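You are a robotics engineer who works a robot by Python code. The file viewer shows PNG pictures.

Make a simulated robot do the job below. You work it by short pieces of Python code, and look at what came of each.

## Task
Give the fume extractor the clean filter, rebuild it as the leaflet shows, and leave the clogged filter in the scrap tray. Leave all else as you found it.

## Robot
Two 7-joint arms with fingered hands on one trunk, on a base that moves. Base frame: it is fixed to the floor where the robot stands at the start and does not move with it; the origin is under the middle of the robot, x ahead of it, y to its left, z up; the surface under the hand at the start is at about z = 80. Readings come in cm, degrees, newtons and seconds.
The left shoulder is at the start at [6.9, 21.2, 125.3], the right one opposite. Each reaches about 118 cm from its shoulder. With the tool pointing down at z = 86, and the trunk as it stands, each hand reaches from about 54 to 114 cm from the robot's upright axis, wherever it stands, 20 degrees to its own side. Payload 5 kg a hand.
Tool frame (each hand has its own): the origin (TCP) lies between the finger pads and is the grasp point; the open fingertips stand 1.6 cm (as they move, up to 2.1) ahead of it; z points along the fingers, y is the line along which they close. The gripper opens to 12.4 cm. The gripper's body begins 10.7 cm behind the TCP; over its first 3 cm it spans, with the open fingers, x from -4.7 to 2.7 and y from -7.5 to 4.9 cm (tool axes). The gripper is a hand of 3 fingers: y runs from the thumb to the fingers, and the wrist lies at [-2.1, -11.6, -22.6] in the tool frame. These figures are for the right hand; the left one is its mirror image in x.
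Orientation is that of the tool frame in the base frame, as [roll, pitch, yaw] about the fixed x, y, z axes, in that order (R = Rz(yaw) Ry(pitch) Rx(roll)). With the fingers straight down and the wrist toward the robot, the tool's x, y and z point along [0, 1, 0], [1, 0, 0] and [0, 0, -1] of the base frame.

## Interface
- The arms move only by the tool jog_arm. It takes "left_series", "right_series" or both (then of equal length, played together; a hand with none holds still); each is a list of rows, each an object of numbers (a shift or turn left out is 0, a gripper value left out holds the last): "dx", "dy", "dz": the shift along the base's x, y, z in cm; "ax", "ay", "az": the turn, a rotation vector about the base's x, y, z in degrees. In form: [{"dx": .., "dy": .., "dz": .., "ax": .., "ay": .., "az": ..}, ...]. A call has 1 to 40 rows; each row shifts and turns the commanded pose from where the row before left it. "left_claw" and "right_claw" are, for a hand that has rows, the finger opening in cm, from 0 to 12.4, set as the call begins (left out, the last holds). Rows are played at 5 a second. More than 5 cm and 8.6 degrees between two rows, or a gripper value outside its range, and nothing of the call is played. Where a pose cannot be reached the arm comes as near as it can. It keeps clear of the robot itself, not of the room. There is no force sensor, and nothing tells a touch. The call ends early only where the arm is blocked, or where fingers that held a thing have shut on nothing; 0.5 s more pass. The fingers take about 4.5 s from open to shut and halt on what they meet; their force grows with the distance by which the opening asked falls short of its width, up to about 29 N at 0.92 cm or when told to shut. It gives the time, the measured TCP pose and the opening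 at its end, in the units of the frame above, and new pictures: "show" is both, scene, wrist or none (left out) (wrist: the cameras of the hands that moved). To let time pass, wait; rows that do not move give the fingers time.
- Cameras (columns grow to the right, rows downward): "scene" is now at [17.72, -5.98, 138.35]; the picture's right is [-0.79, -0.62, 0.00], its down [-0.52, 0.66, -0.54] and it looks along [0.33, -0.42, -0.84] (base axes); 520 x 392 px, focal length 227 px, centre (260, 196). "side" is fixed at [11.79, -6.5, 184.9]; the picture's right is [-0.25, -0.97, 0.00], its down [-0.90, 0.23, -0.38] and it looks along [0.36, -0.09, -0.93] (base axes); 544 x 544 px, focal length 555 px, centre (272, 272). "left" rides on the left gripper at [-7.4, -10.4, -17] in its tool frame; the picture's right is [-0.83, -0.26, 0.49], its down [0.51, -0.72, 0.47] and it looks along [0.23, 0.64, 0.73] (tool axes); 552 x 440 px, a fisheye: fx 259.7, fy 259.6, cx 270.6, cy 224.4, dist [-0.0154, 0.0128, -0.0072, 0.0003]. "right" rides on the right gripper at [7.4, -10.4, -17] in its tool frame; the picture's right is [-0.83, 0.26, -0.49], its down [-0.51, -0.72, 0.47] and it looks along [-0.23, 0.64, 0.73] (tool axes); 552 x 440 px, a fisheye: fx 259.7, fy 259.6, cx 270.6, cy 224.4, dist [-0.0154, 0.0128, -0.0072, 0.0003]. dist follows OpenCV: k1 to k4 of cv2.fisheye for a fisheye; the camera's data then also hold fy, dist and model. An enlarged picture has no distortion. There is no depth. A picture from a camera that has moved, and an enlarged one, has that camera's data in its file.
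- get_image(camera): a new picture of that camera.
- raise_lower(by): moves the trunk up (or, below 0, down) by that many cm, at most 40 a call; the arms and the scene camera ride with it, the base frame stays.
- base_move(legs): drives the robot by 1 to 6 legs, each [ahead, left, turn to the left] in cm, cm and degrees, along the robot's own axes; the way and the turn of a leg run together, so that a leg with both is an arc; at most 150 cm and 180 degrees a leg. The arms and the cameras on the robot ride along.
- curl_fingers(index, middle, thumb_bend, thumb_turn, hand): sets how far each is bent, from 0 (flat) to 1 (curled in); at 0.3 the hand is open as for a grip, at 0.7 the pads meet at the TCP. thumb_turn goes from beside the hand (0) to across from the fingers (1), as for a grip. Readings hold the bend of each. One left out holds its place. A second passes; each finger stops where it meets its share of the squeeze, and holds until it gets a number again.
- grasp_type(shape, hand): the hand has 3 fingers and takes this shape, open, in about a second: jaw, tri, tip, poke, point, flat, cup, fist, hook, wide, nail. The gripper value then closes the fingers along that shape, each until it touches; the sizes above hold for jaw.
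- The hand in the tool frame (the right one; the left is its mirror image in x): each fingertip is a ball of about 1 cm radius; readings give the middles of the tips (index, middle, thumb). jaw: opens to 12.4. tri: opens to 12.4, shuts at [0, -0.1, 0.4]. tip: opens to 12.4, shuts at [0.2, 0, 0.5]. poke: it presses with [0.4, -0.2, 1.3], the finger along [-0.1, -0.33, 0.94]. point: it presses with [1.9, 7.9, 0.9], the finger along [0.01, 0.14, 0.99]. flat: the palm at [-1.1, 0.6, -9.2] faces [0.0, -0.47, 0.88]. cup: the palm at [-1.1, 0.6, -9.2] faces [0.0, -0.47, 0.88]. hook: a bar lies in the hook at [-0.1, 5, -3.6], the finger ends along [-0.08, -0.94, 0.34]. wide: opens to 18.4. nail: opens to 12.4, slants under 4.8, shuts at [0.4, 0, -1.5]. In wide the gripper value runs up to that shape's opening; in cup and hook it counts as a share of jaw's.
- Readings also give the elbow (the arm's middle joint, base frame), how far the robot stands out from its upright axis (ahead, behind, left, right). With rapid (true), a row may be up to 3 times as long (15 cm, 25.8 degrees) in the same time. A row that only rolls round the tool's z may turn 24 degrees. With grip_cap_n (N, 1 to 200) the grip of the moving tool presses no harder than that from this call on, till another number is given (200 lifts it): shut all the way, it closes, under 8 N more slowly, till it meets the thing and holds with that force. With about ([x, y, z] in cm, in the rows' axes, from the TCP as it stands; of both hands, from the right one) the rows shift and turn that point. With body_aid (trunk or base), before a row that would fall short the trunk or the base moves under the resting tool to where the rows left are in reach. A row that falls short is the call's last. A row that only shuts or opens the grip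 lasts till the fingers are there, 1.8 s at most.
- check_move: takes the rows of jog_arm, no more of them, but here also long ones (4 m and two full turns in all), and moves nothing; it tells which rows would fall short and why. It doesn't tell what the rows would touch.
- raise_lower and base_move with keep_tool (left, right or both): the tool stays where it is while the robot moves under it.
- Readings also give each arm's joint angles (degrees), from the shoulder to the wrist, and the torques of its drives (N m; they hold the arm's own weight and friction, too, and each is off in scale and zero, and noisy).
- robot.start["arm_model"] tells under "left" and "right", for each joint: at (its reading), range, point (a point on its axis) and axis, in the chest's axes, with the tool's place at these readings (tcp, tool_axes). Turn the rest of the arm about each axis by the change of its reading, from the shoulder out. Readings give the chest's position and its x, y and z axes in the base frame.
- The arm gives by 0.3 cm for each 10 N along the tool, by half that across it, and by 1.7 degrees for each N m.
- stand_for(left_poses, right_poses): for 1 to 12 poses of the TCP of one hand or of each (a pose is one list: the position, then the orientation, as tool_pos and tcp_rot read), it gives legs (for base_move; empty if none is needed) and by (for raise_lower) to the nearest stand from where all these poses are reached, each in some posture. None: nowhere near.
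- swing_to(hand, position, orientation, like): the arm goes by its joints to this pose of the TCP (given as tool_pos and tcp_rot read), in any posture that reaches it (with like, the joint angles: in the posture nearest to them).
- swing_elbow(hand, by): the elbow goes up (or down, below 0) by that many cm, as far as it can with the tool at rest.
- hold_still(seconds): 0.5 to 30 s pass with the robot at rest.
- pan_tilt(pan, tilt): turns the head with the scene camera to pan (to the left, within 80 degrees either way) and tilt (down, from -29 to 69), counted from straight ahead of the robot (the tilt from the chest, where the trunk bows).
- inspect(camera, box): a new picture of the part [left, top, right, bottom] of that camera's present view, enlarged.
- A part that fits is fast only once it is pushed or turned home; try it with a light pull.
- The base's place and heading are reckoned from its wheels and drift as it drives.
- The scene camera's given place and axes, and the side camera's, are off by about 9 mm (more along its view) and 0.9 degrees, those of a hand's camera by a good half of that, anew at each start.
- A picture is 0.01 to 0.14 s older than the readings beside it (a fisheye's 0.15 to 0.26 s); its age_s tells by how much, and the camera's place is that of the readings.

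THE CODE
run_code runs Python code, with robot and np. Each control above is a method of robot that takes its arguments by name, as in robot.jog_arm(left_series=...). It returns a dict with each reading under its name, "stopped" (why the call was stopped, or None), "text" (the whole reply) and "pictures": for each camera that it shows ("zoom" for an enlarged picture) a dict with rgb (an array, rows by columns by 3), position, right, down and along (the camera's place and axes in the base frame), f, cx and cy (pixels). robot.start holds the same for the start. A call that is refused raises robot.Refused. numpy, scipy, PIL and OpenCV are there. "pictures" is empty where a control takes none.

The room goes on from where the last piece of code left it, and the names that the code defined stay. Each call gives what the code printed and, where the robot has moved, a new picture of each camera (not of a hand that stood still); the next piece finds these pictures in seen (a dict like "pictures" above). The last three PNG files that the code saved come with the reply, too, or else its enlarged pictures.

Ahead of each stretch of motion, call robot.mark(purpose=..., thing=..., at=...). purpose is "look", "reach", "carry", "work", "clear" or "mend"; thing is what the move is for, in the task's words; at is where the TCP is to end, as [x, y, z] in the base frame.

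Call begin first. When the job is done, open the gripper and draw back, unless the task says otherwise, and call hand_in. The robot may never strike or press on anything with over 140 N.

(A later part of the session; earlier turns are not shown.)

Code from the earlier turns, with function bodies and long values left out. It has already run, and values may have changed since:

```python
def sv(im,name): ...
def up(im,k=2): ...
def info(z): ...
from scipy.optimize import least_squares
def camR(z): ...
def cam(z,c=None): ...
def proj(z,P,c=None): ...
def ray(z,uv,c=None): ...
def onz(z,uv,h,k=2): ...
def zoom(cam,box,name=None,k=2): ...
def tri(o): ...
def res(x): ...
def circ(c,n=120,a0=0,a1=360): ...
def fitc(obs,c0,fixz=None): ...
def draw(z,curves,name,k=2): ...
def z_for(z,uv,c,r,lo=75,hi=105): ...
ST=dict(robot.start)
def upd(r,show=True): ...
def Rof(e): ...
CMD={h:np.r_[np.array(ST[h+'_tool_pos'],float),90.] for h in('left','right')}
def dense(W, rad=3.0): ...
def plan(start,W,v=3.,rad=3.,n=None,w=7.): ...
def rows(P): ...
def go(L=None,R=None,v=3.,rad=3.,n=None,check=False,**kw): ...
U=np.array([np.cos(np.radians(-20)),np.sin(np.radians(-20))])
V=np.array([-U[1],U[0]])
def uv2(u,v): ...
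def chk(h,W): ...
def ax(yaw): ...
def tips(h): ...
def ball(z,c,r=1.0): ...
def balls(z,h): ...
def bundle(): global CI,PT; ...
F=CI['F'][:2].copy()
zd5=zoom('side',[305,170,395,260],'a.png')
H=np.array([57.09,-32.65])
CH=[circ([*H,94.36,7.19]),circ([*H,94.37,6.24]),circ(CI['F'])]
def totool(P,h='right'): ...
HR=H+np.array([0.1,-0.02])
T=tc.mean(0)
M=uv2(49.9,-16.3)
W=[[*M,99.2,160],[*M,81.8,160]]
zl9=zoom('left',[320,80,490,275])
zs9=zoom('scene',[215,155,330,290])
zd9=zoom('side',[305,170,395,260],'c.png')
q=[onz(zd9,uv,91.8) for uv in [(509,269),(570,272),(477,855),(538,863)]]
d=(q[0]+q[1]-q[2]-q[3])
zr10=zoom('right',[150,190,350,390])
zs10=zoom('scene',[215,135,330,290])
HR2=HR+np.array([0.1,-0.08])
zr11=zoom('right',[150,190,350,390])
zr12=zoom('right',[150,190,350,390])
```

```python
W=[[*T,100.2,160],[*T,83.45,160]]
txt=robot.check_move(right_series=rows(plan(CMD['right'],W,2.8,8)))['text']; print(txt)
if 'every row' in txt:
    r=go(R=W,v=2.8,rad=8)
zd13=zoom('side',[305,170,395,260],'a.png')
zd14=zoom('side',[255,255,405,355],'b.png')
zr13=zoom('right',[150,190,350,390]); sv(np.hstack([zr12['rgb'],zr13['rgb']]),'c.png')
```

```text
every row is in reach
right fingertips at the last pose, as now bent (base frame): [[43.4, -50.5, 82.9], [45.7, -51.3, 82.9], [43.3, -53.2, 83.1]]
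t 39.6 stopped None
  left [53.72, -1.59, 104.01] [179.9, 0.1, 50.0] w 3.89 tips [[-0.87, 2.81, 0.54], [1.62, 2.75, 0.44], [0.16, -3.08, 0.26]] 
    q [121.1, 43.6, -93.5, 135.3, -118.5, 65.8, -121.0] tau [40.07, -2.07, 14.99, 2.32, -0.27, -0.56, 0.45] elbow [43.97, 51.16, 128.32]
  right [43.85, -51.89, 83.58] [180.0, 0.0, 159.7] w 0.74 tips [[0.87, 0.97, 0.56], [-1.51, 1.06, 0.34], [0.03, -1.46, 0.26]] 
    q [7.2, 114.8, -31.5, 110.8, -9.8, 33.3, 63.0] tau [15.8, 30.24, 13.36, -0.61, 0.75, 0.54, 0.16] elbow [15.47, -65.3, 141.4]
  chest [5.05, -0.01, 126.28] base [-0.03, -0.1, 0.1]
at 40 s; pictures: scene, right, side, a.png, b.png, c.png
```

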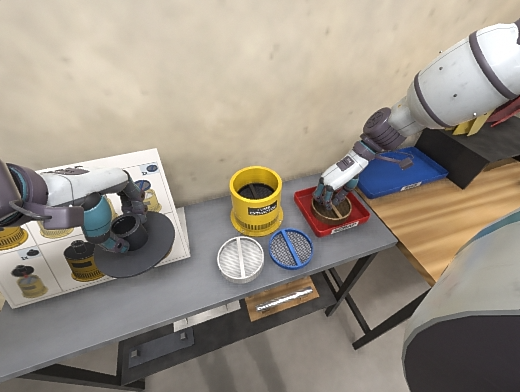

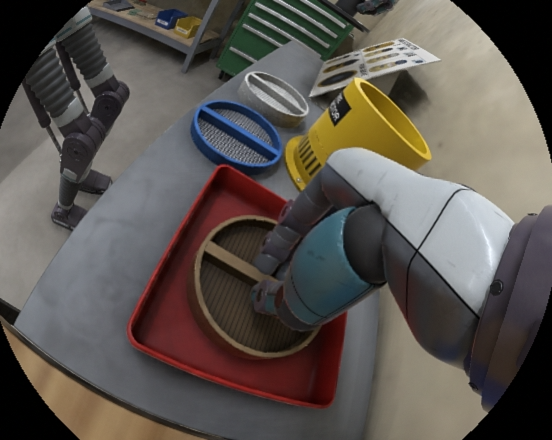

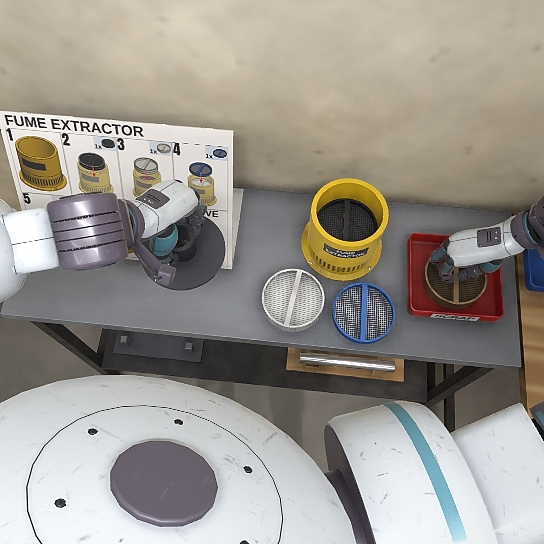

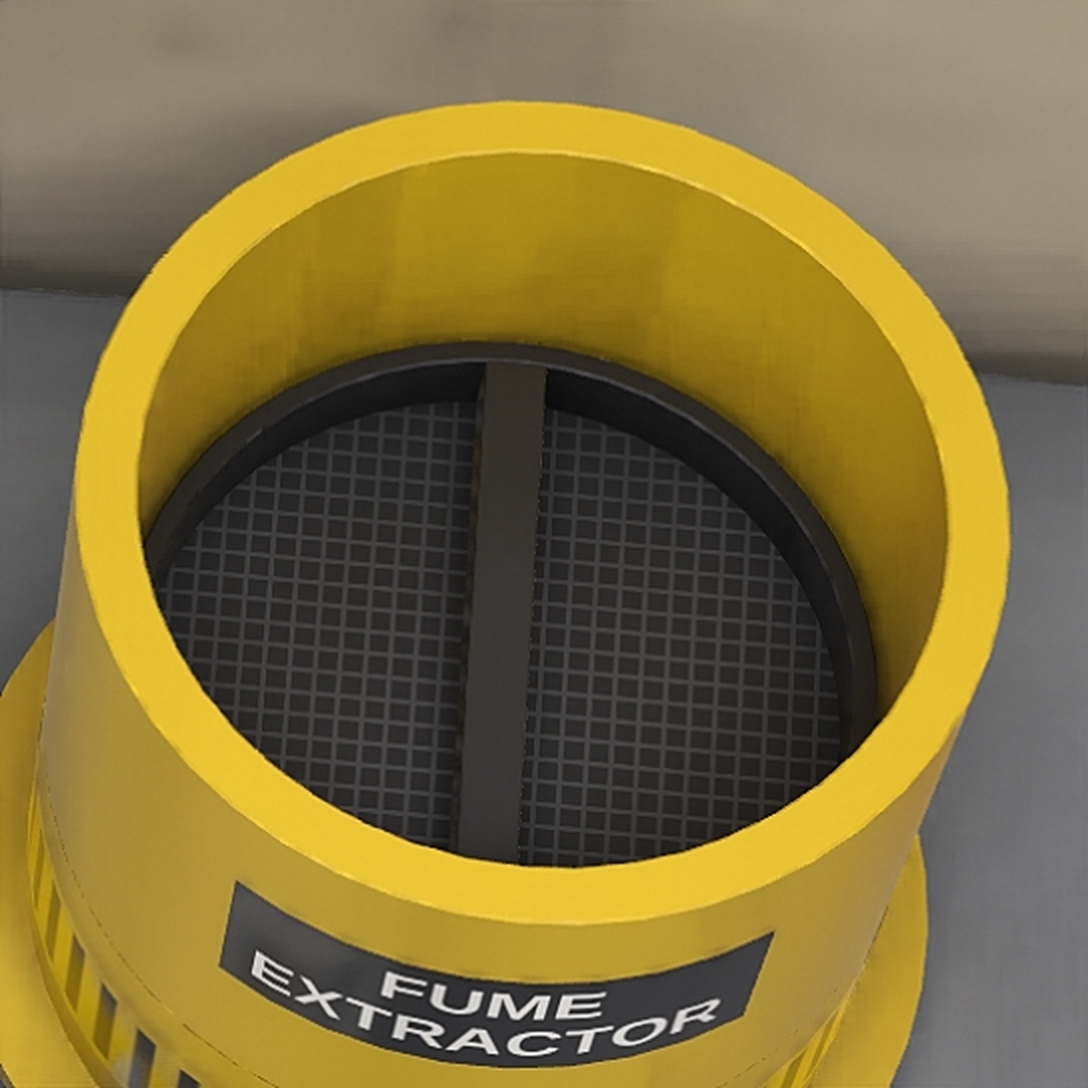

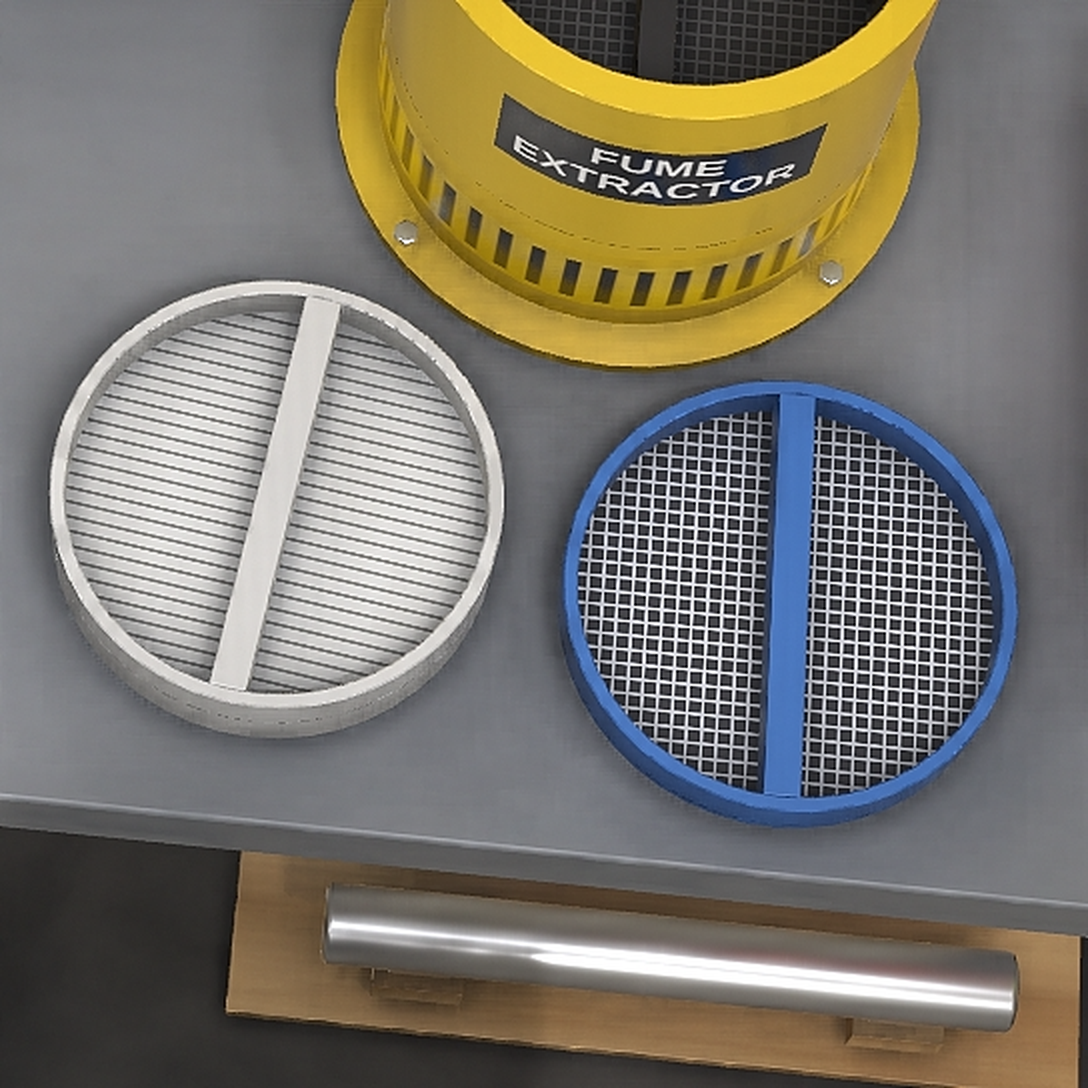

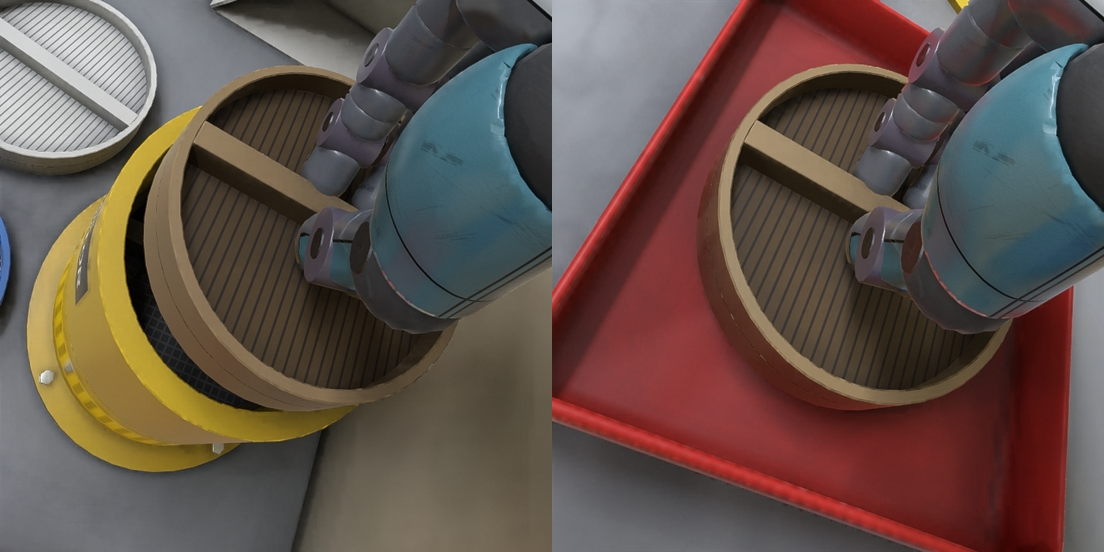

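```python
print('carbon top',z_for(zd13,(490,361),H,5.73,85,95))
q=[onz(zd14,uv,82.95) for uv in [(306,296),(341,303),(210,683),(247,690)]]; d=(q[0]+q[1]-q[2]-q[3]); print('clean bar dir',np.degrees(np.arctan2(d[1],d[0])),np.mean(q,0),F)
q=[onz(zd14,uv,81.75) for uv in [(780,393),(815,395),(764,794),(800,797)]]; d=(q[0]+q[1]-q[2]-q[3]); print('mesh bar dir',np.degrees(np.arctan2(d[1],d[0])),np.mean(q,0),M); MM=np.mean(q,0)[:2]
YF=152.2
FR=F+0.15*ax(YF)[1]+np.array([0.05,-0.1])
W=[[*T,89.5,160],[*uv2(49.8,-21),90,157],[*FR,89,YF],[*FR,85.8,YF]]
txt=robot.check_move(right_series=rows(plan(CMD['right'],W,3,[2.5,6,2])))['text']; print(txt)
if 'every row' in txt:
    robot.mark(purpose="clear",thing="clogged filter",at=[*T,83.4])
    r=upd(robot.jog_arm(right_series=[{},{},{}],right_claw=2.8))
    robot.mark(purpose="reach",thing="clean filter",at=[*FR,83.1])
    r=go(R=W,v=3,rad=[2.5,6,2])
    zr15=zoom('right',[150,190,350,390]); draw(zr15,CH+[balls(zr15,'right')],'a.png')
    zs15=zoom('scene',[195,190,300,290]); draw(zs15,CH+[balls(zs15,'right')],'b.png')
```

```text
carbon top 88.69
clean bar dir -27.849613942979268 [ 47.08925404 -19.4718953   82.95      ] [ 47.07705152 -19.47359905]
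mesh bar dir -19.761827367520926 [ 41.29524503 -32.36851136  81.75      ] [ 41.31573344 -32.38379487]
every row is in reach
right fingertips at the last pose, as now bent (base frame): [[46.9, -18.0, 85.2], [49.0, -19.0, 85.3], [46.5, -20.6, 85.4]]
t 42.5 stopped None
  left [53.76, -1.58, 103.99] [-180.0, 0.1, 50.0] w 3.89 tips [[-0.87, 2.81, 0.54], [1.62, 2.75, 0.44], [0.16, -3.08, 0.26]] 
    q [121.1, 43.6, -93.5, 135.3, -118.5, 65.8, -121.0] tau [40.55, -1.79, 15.47, 2.12, -0.22, -0.57, 0.49] elbow [43.97, 51.16, 128.32]
  right [43.87, -51.84, 83.53] [180.0, 0.0, 159.7] w 2.62 tips [[0.81, 2.27, 0.4], [-1.47, 2.12, 0.37], [0.08, -1.87, 0.13]] 
    q [7.3, 114.8, -31.5, 110.8, -9.8, 33.3, 63.0] tau [15.68, 31.51, 12.01, -1.43, 0.49, 0.35, 0.1] elbow [15.47, -65.3, 141.4]
  chest [5.0, -0.0, 126.21] base [-0.03, -0.1, 0.1]
t 46.8 stopped None
  left [53.81, -1.59, 103.97] [-180.0, 0.1, 50.0] w 3.81 tips [[-0.87, 2.81, 0.54], [1.43, 2.75, 0.56], [0.07, -3.1, 0.45]] 
    q [121.1, 43.6, -93.5, 135.3, -118.5, 65.8, -121.0] tau [39.57, -1.59, 15.91, 2.01, -0.19, -0.55, 0.39] elbow [43.97, 51.16, 128.32]
  right [47.22, -19.26, 85.86] [-179.8, -0.2, 152.4] w 2.84 tips [[0.88, 2.41, 0.51], [-1.5, 2.24, 0.36], [0.02, -2.47, 0.27]] 
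    q [-24.8, 131.9, 11.0, 135.4, 6.0, -9.0, 78.8] tau [29.11, 10.68, 13.36, 2.29, 0.35, 0.64, 0.18] elbow [33.89, -56.3, 142.76]
  chest [5.05, -0.02, 126.21] base [-0.03, -0.1, 0.1]
at 47 s; pictures: scene, right, side, a.png, b.png
```

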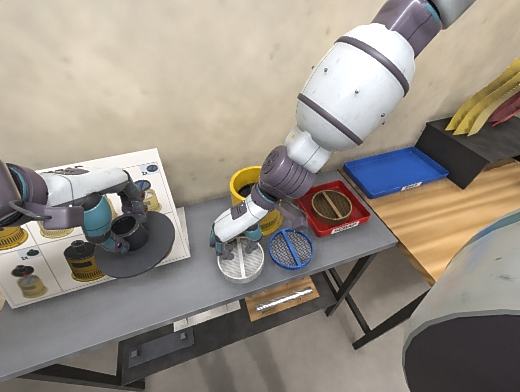

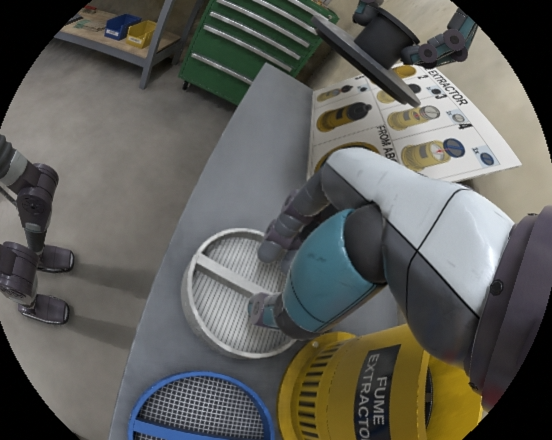

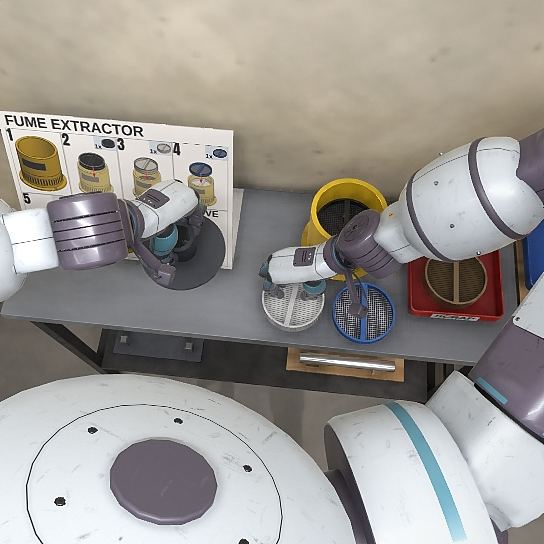

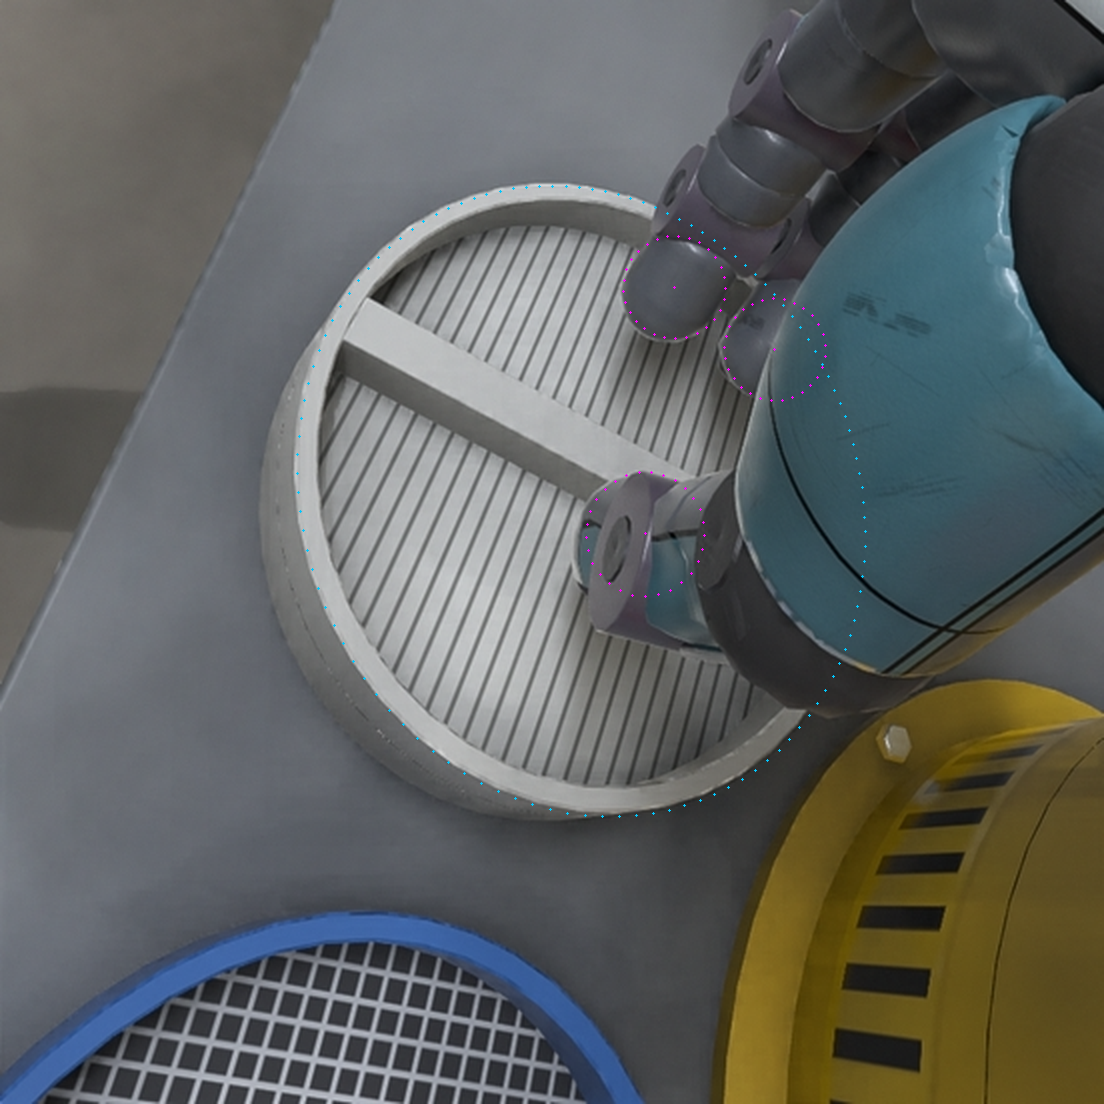

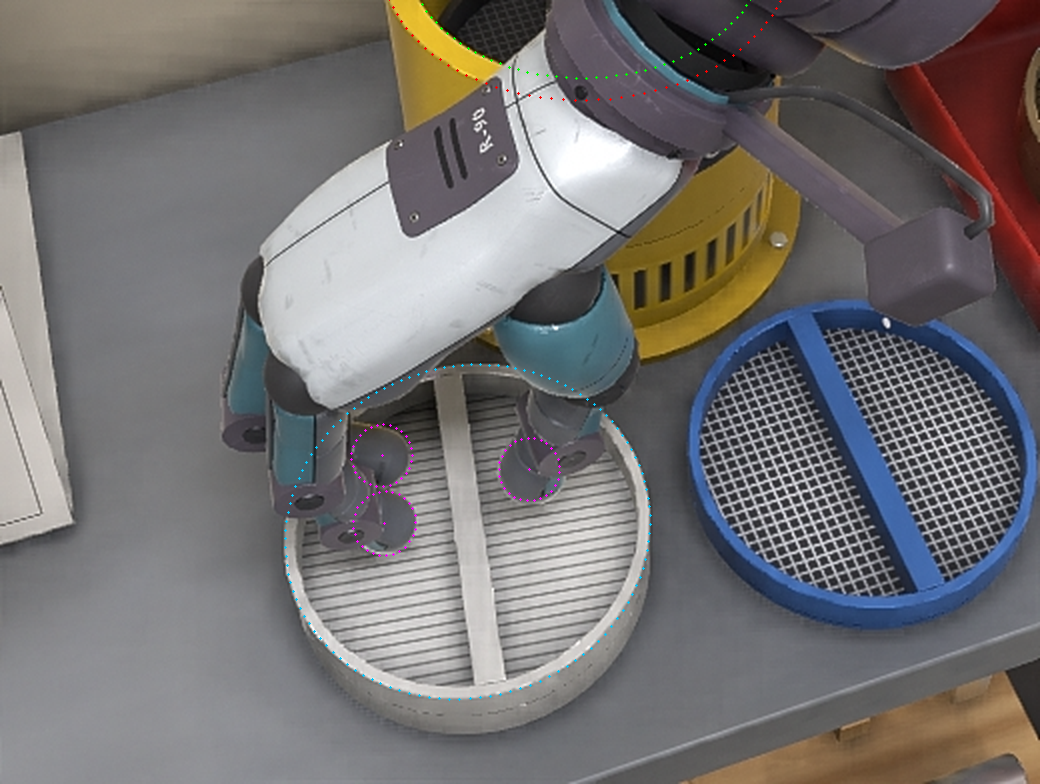

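```python
FR2=FR+np.array([-0.05,-0.07])
r=go(R=[[*FR2,83.05,YF-0.2]],v=1.3,right_claw=2.2)
r=upd(robot.jog_arm(right_series=[{}],right_claw=0.0,grip_cap_n=15))
zr16=zoom('right',[150,190,350,390]); sv(up((zr12['rgb']*0.5+zr16['rgb']*0.5).astype(np.uint8)),'a.png')
W=[[*FR2,100.5,YF+2],[*HR2,100.5,160],[*HR2,98.3,160]]
print(robot.check_move(right_series=rows(plan(CMD['right'],W,2.6,[3.5,2])))['text'])
```

```text
t 47.9 stopped None
  left [53.74, -1.6, 104.05] [179.9, 0.0, 50.0] w 3.81 tips [[-0.87, 2.81, 0.54], [1.43, 2.75, 0.56], [-0.01, -3.09, 0.37]] 
    q [121.0, 43.6, -93.6, 135.3, -118.6, 65.8, -121.0] tau [38.64, -3.41, 15.16, 1.61, -0.29, -0.48, 0.49] elbow [43.63, 51.48, 128.58]
  right [47.12, -19.38, 83.17] [-179.8, -0.4, 152.1] w 2.09 tips [[0.78, 2.03, 0.59], [-1.55, 2.11, 0.54], [0.03, -2.14, 0.39]] 
    q [-30.0, 130.7, 13.2, 133.8, 3.7, -10.8, 79.1] tau [26.83, 9.6, 11.41, 1.87, 0.39, 0.31, 0.05] elbow [35.12, -56.84, 140.49]
  chest [4.87, 0.06, 126.38] base [-0.03, -0.1, 0.1]
t 49.4 stopped None
  left [53.75, -1.63, 104.0] [-180.0, 0.1, 50.0] w 3.81 tips [[-0.87, 2.81, 0.54], [1.43, 2.75, 0.56], [-0.01, -3.09, 0.37]] 
    q [121.0, 43.6, -93.6, 135.3, -118.6, 65.8, -121.0] tau [40.81, -2.44, 15.57, 3.62, -0.31, -0.44, 0.51] elbow [43.75, 51.82, 128.42]
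  right [47.16, -19.4, 83.15] [-179.9, -0.4, 152.1] w 0.56 tips [[0.93, 1.03, 0.54], [-1.63, 1.06, 0.53], [0.01, -1.5, 0.23]] 
    q [-30.0, 130.6, 13.3, 133.8, 3.7, -10.8, 79.1] tau [26.24, 10.51, 11.57, 2.2, 0.33, 0.31, 0.11] elbow [34.97, -56.99, 140.32]
  chest [4.89, 0.02, 126.36] base [-0.03, -0.11, 0.1]
every row is in reach
right fingertips at the last pose, as now bent (base frame): [[56.8, -31.4, 97.7], [59.2, -32.1, 97.7], [56.8, -34.0, 97.9]]
at 49 s; pictures: scene, right, side, a.png
```

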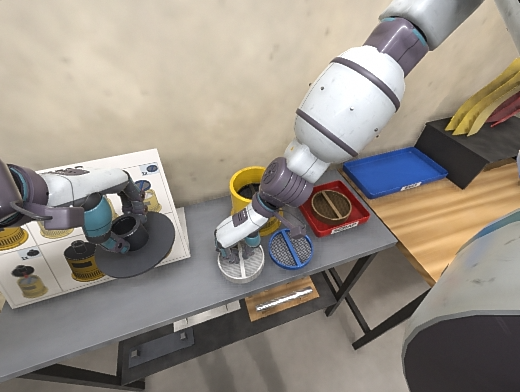

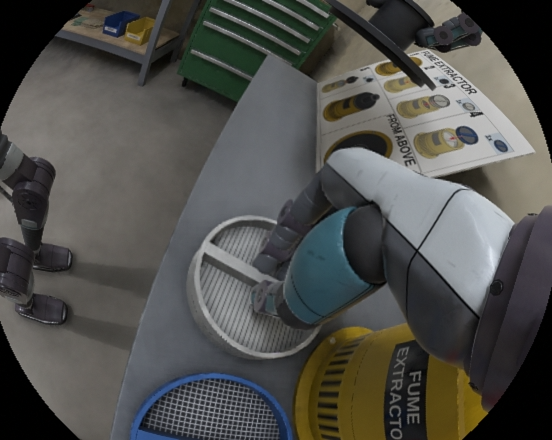

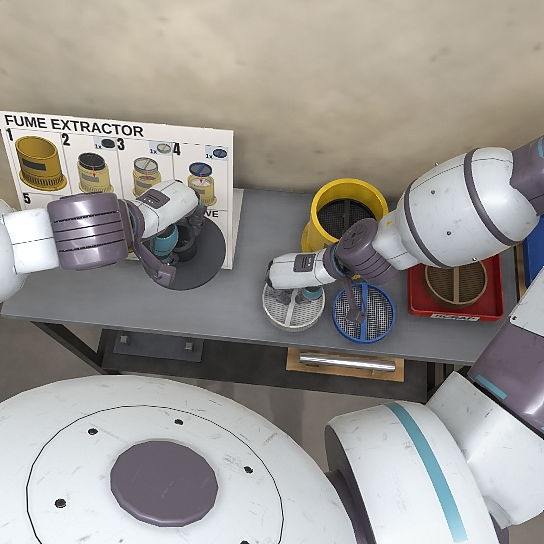

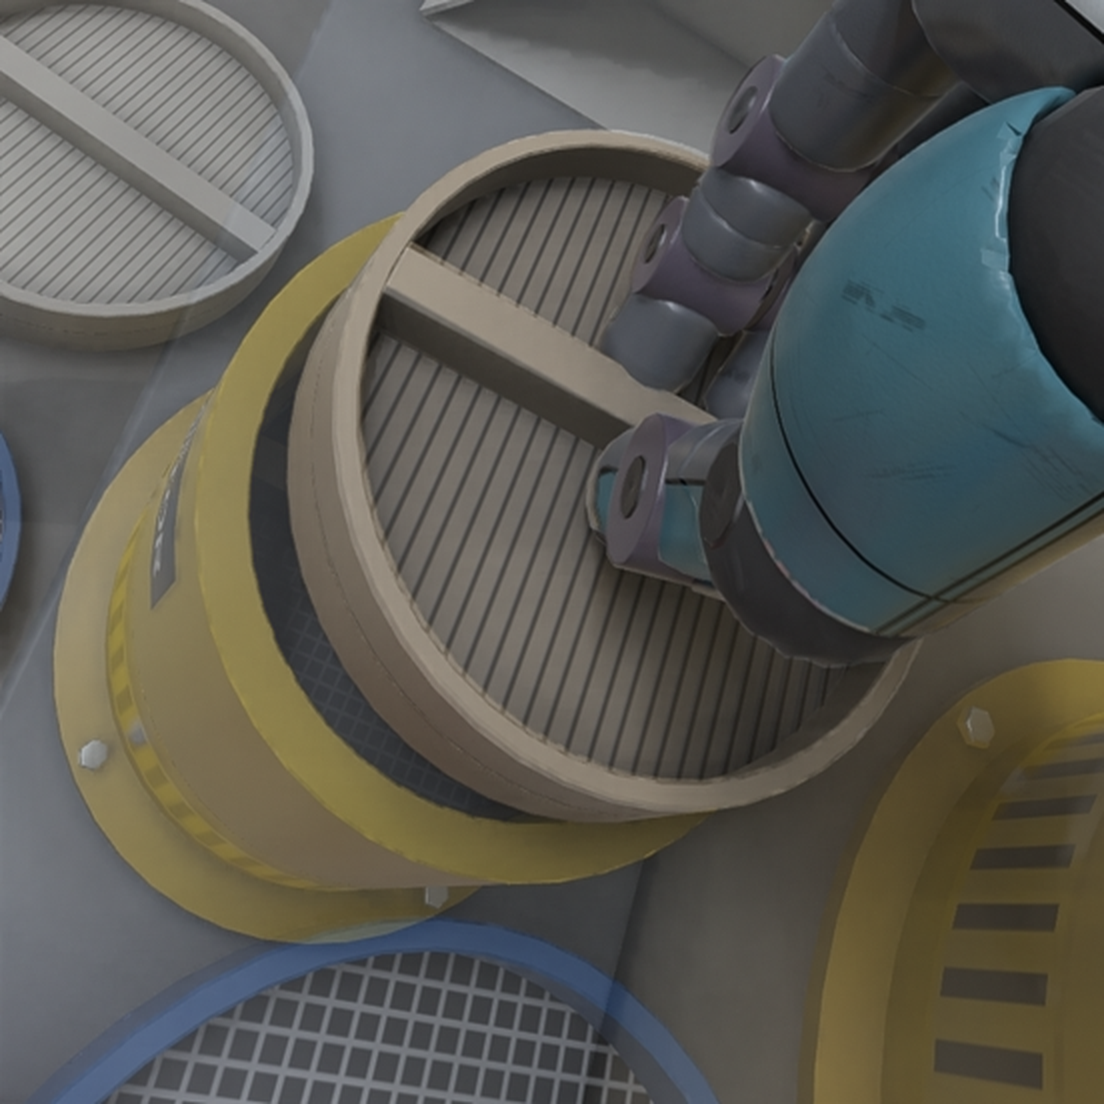

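```python
robot.mark(purpose="carry",thing="clean filter",at=[*HR2,91.85])
r=go(R=W,v=2.6,rad=[3.5,2])
def cs(zt,th): return [circ([*H,94.36,7.19]),circ([*H,94.37,6.24]),circ([*H,zt,6.12]),circ([*H,zt-th,6.12])]
zr17=zoom('right',[150,190,350,390]); draw(zr17,cs(98.15,3),'a.png')
zs17=zoom('scene',[222,150,290,210]); draw(zs17,cs(98.15,3),'b.png')
zl17=zoom('left',[320,60,425,160]); draw(zl17,cs(98.15,3),'c.png')
```

```text
t 53.3 stopped None
  left [53.78, -1.62, 103.99] [-180.0, 0.1, 50.0] w 3.81 tips [[-0.87, 2.81, 0.54], [1.43, 2.75, 0.56], [-0.01, -3.09, 0.37]] 
    q [121.2, 43.6, -93.5, 135.3, -118.4, 65.9, -121.0] tau [41.39, -1.72, 15.91, 2.98, -0.28, -0.42, 0.41] elbow [43.85, 51.88, 128.59]
  right [57.32, -32.53, 98.3] [179.8, -0.2, 159.8] w 0.52 tips [[0.81, 1.01, 0.52], [-1.46, 1.1, 0.48], [0.01, -1.5, 0.23]] 
    q [-3.7, 135.9, -3.4, 117.7, 4.2, 27.3, 79.3] tau [29.89, 19.14, 14.81, -3.91, 0.91, 0.56, 0.2] elbow [26.99, -54.4, 153.23]
  chest [4.93, -0.1, 126.18] base [-0.03, -0.1, 0.1]
at 53 s; pictures: scene, right, side, a.png, b.png, c.png
```

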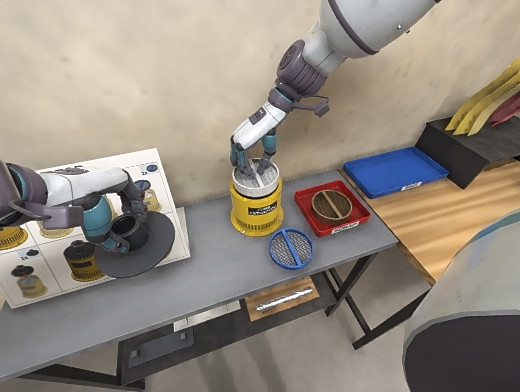

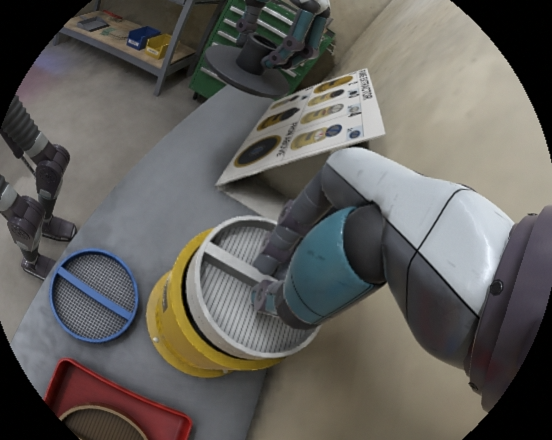

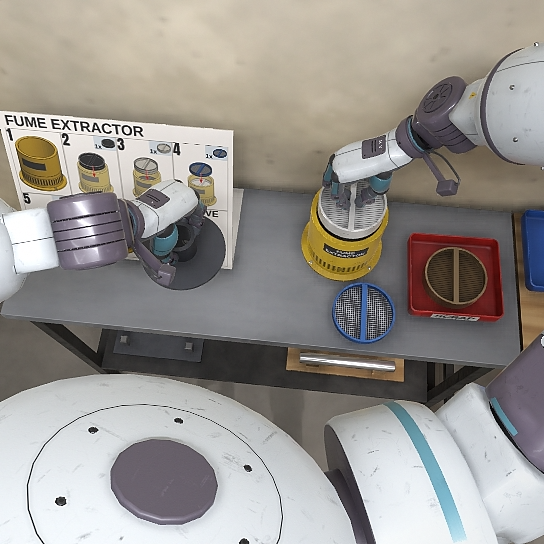

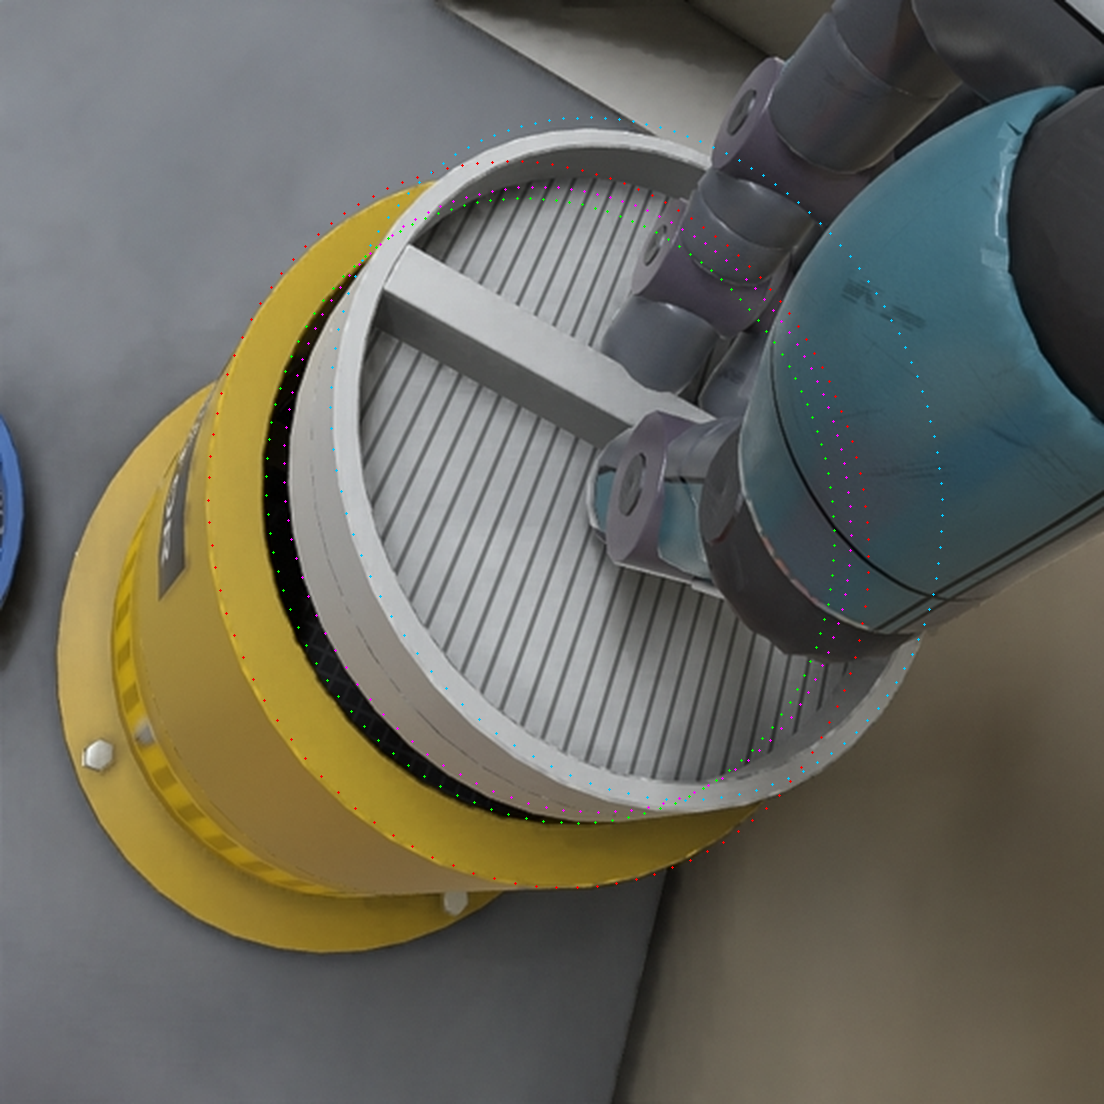

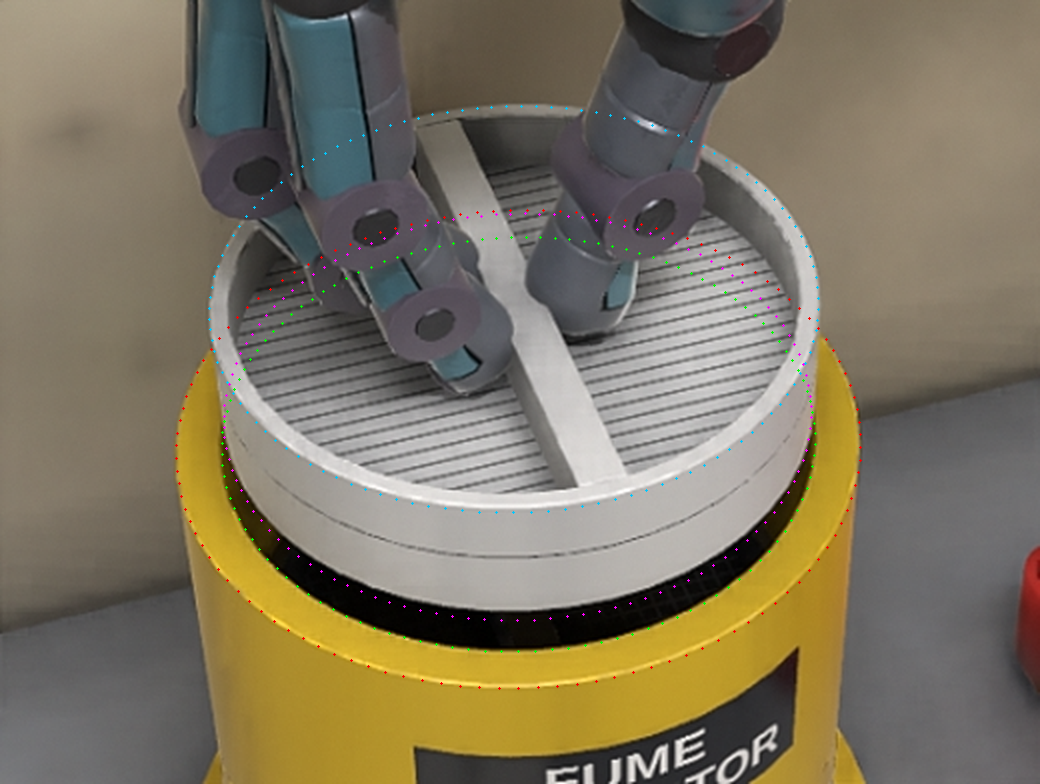

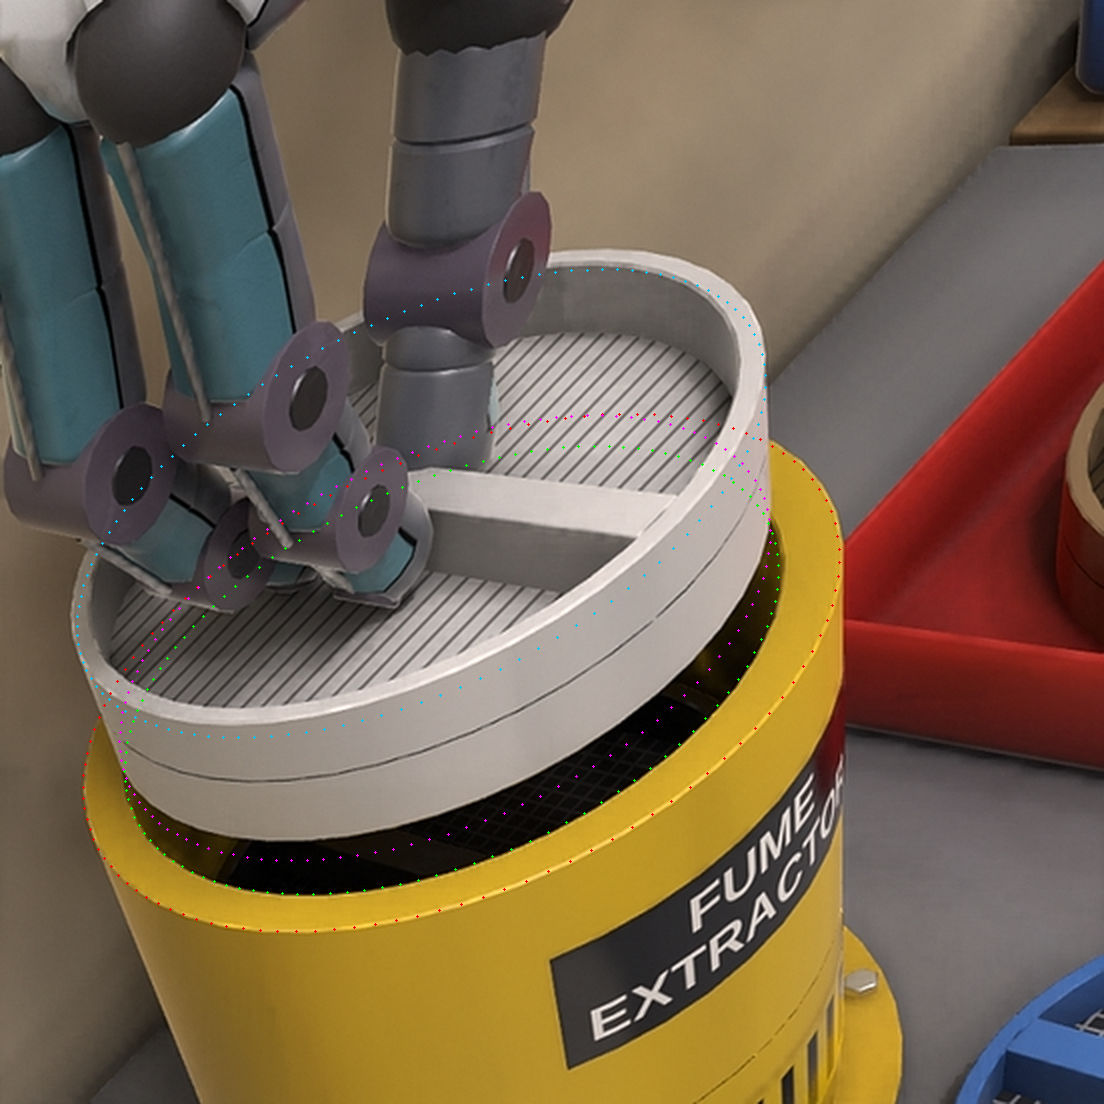

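```python
from scipy.ndimage import map_coordinates, gaussian_filter
def edges(z,P,win=8,pick=None):
    # strongest colour edge along the normal of a projected curve
    im=gaussian_filter(z['rgb'].astype(float),(0.7,0.7,0)); uv=proj(z,P); t=np.gradient(uv,axis=0); nrm=np.c_[t[:,1],-t[:,0]]; nrm/=np.linalg.norm(nrm,axis=1)[:,None]
    s=np.arange(-win,win+.01,.25); out=[]
    for p,n in zip(uv,nrm):
        q=p+np.outer(s,n); prof=np.array([map_coordinates(im[...,c],[q[:,1]-.5,q[:,0]-.5],order=1) for c in range(3)]).T
        g=np.linalg.norm(np.gradient(prof,axis=0),axis=1); out.append(q[g.argmax()])
    return np.array(out)
def fitpose(obs,c0,tilt=True):
    # obs: (z, pts(2x), radius, dz)
    def f(c):
        n=np.array([c[3],c[4],1.]); n/=np.linalg.norm(n); r=[]
        for z,pts,rad,dz in obs:
            C=c[:3]+n*dz
            for uv in pts:
                p,d=ray(z,np.array(uv)/2); X=p+d*((C-p)@n)/(d@n); r.append(np.linalg.norm(X-C)-rad)
        k=1 if tilt else 1000
        return r+[c[3]*k,c[4]*k]
    s=least_squares(f,np.r_[c0,0,0]); return s.x[:3].round(2),np.degrees(s.x[3:]).round(1),np.sqrt(np.mean(s.fun**2)).round(3)
zd17=zoom('side',[305,165,395,255]); draw(zd17,cs(98.15,3),'a.png')
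o=[(zs17,[(209,315),(820,300),(520,104),(520,506)],6.13,0),(zs17,[(520,611)],6.13,-3),(zl17,[(72,620),(600,250),(767,370),(230,723)],6.13,0),(zl17,[(290,840),(600,735)],6.13,-3),(zr17,[(590,128),(333,410),(690,810),(920,645)],6.13,0),(zr17,[(289,480),(420,755)],6.13,-3)]
print(fitpose(o,[*H,98.2]),fitpose(o,[*H,98.2],False),H)
o=[(zs17,[(176,445),(860,440),(520,688)],7.19,0),(zs17,[(520,649)],6.24,0),(zl17,[(83,790),(843,550),(290,931)],7.19,0),(zl17,[(300,895),(781,570)],6.24,0),(zr17,[(207,500),(560,888),(345,217)],7.19,0),(zr17,[(263,490),(570,824)],6.24,0)]
print(fitpose(o,[*H,94.4],False))
```

```text
(array([ 57.13, -32.83,  98.3 ]), array([ 1.2, -0.1]), np.float64(0.12)) (array([ 57.12, -32.83,  98.31]), array([ 0., -0.]), np.float64(0.13)) [ 57.09 -32.65]
(array([ 57.09, -32.68,  94.35]), array([0., 0.]), np.float64(0.031))
at 53 s; pictures: a.png
```

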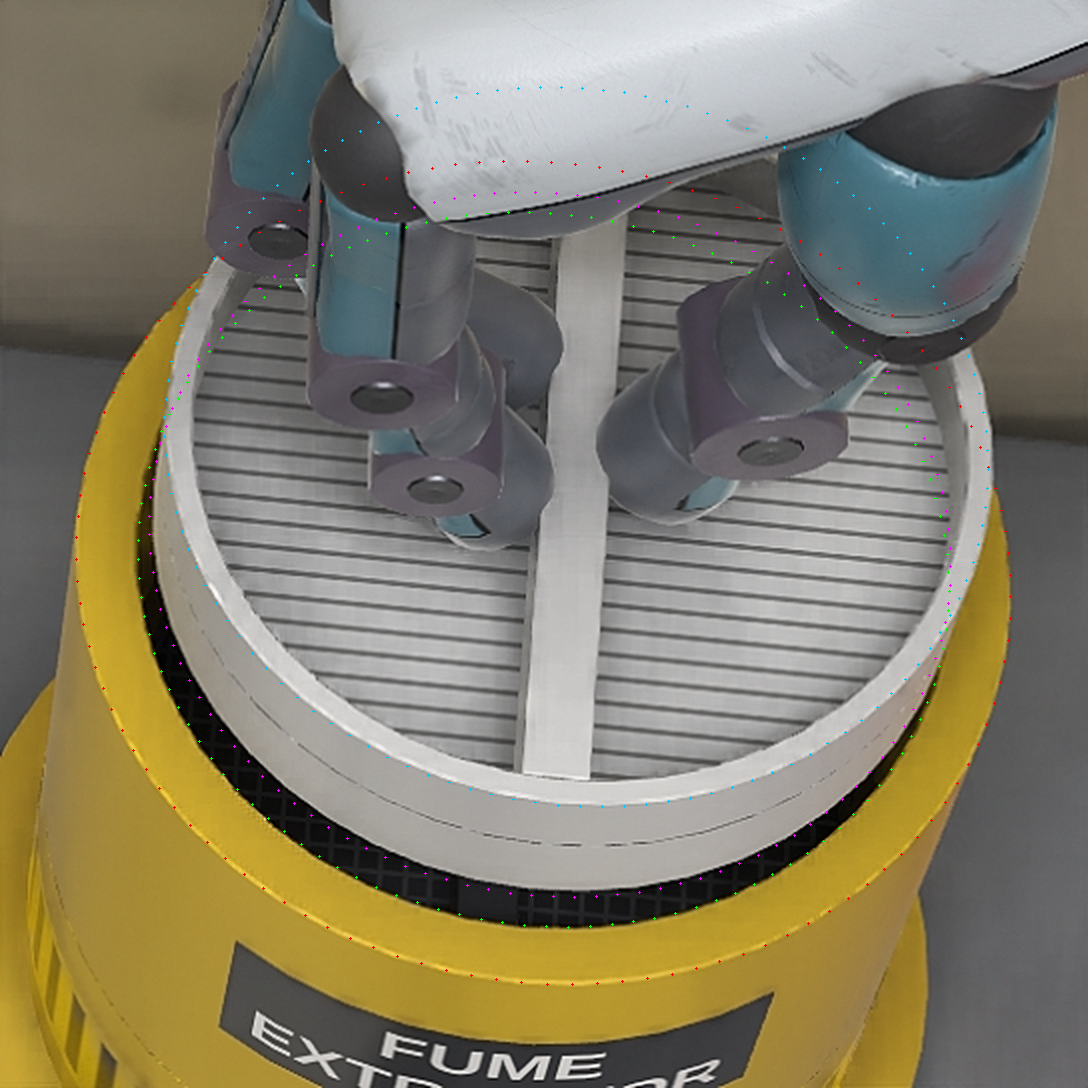

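```python
upd(robot.hold_still(seconds=0.5))
zr17=zoom('right',[150,190,350,390]); draw(zr17,cs(98.15,3),'a.png')
zs17=zoom('scene',[222,150,290,210]); draw(zs17,cs(98.15,3),'b.png')
zl17=zoom('left',[320,60,425,160]); draw(zl17,cs(98.15,3),'c.png')
```

```text
t 53.8 stopped None
  left [53.79, -1.62, 103.98] [-180.0, 0.1, 50.0] w 3.84 tips [[-0.87, 2.81, 0.54], [1.43, 2.75, 0.56], [-0.01, -3.09, 0.37]] 
    q [121.1, 43.6, -93.5, 135.3, -118.4, 65.8, -121.0] tau [40.77, -2.2, 14.87, 2.3, -0.29, -0.56, 0.61] elbow [43.85, 51.88, 128.59]
  right [57.34, -32.52, 98.32] [179.8, -0.1, 159.8] w 0.52 tips [[0.81, 1.01, 0.52], [-1.46, 1.1, 0.48], [0.01, -1.5, 0.23]] 
    q [-3.6, 136.0, -3.4, 117.7, 4.2, 27.3, 79.3] tau [29.74, 19.93, 14.79, -4.01, 0.93, 0.56, 0.24] elbow [26.99, -54.4, 153.23]
  chest [4.95, -0.1, 126.18] base [-0.03, -0.1, 0.1]
at 54 s; pictures: scene, side, a.png, b.png, c.png
```

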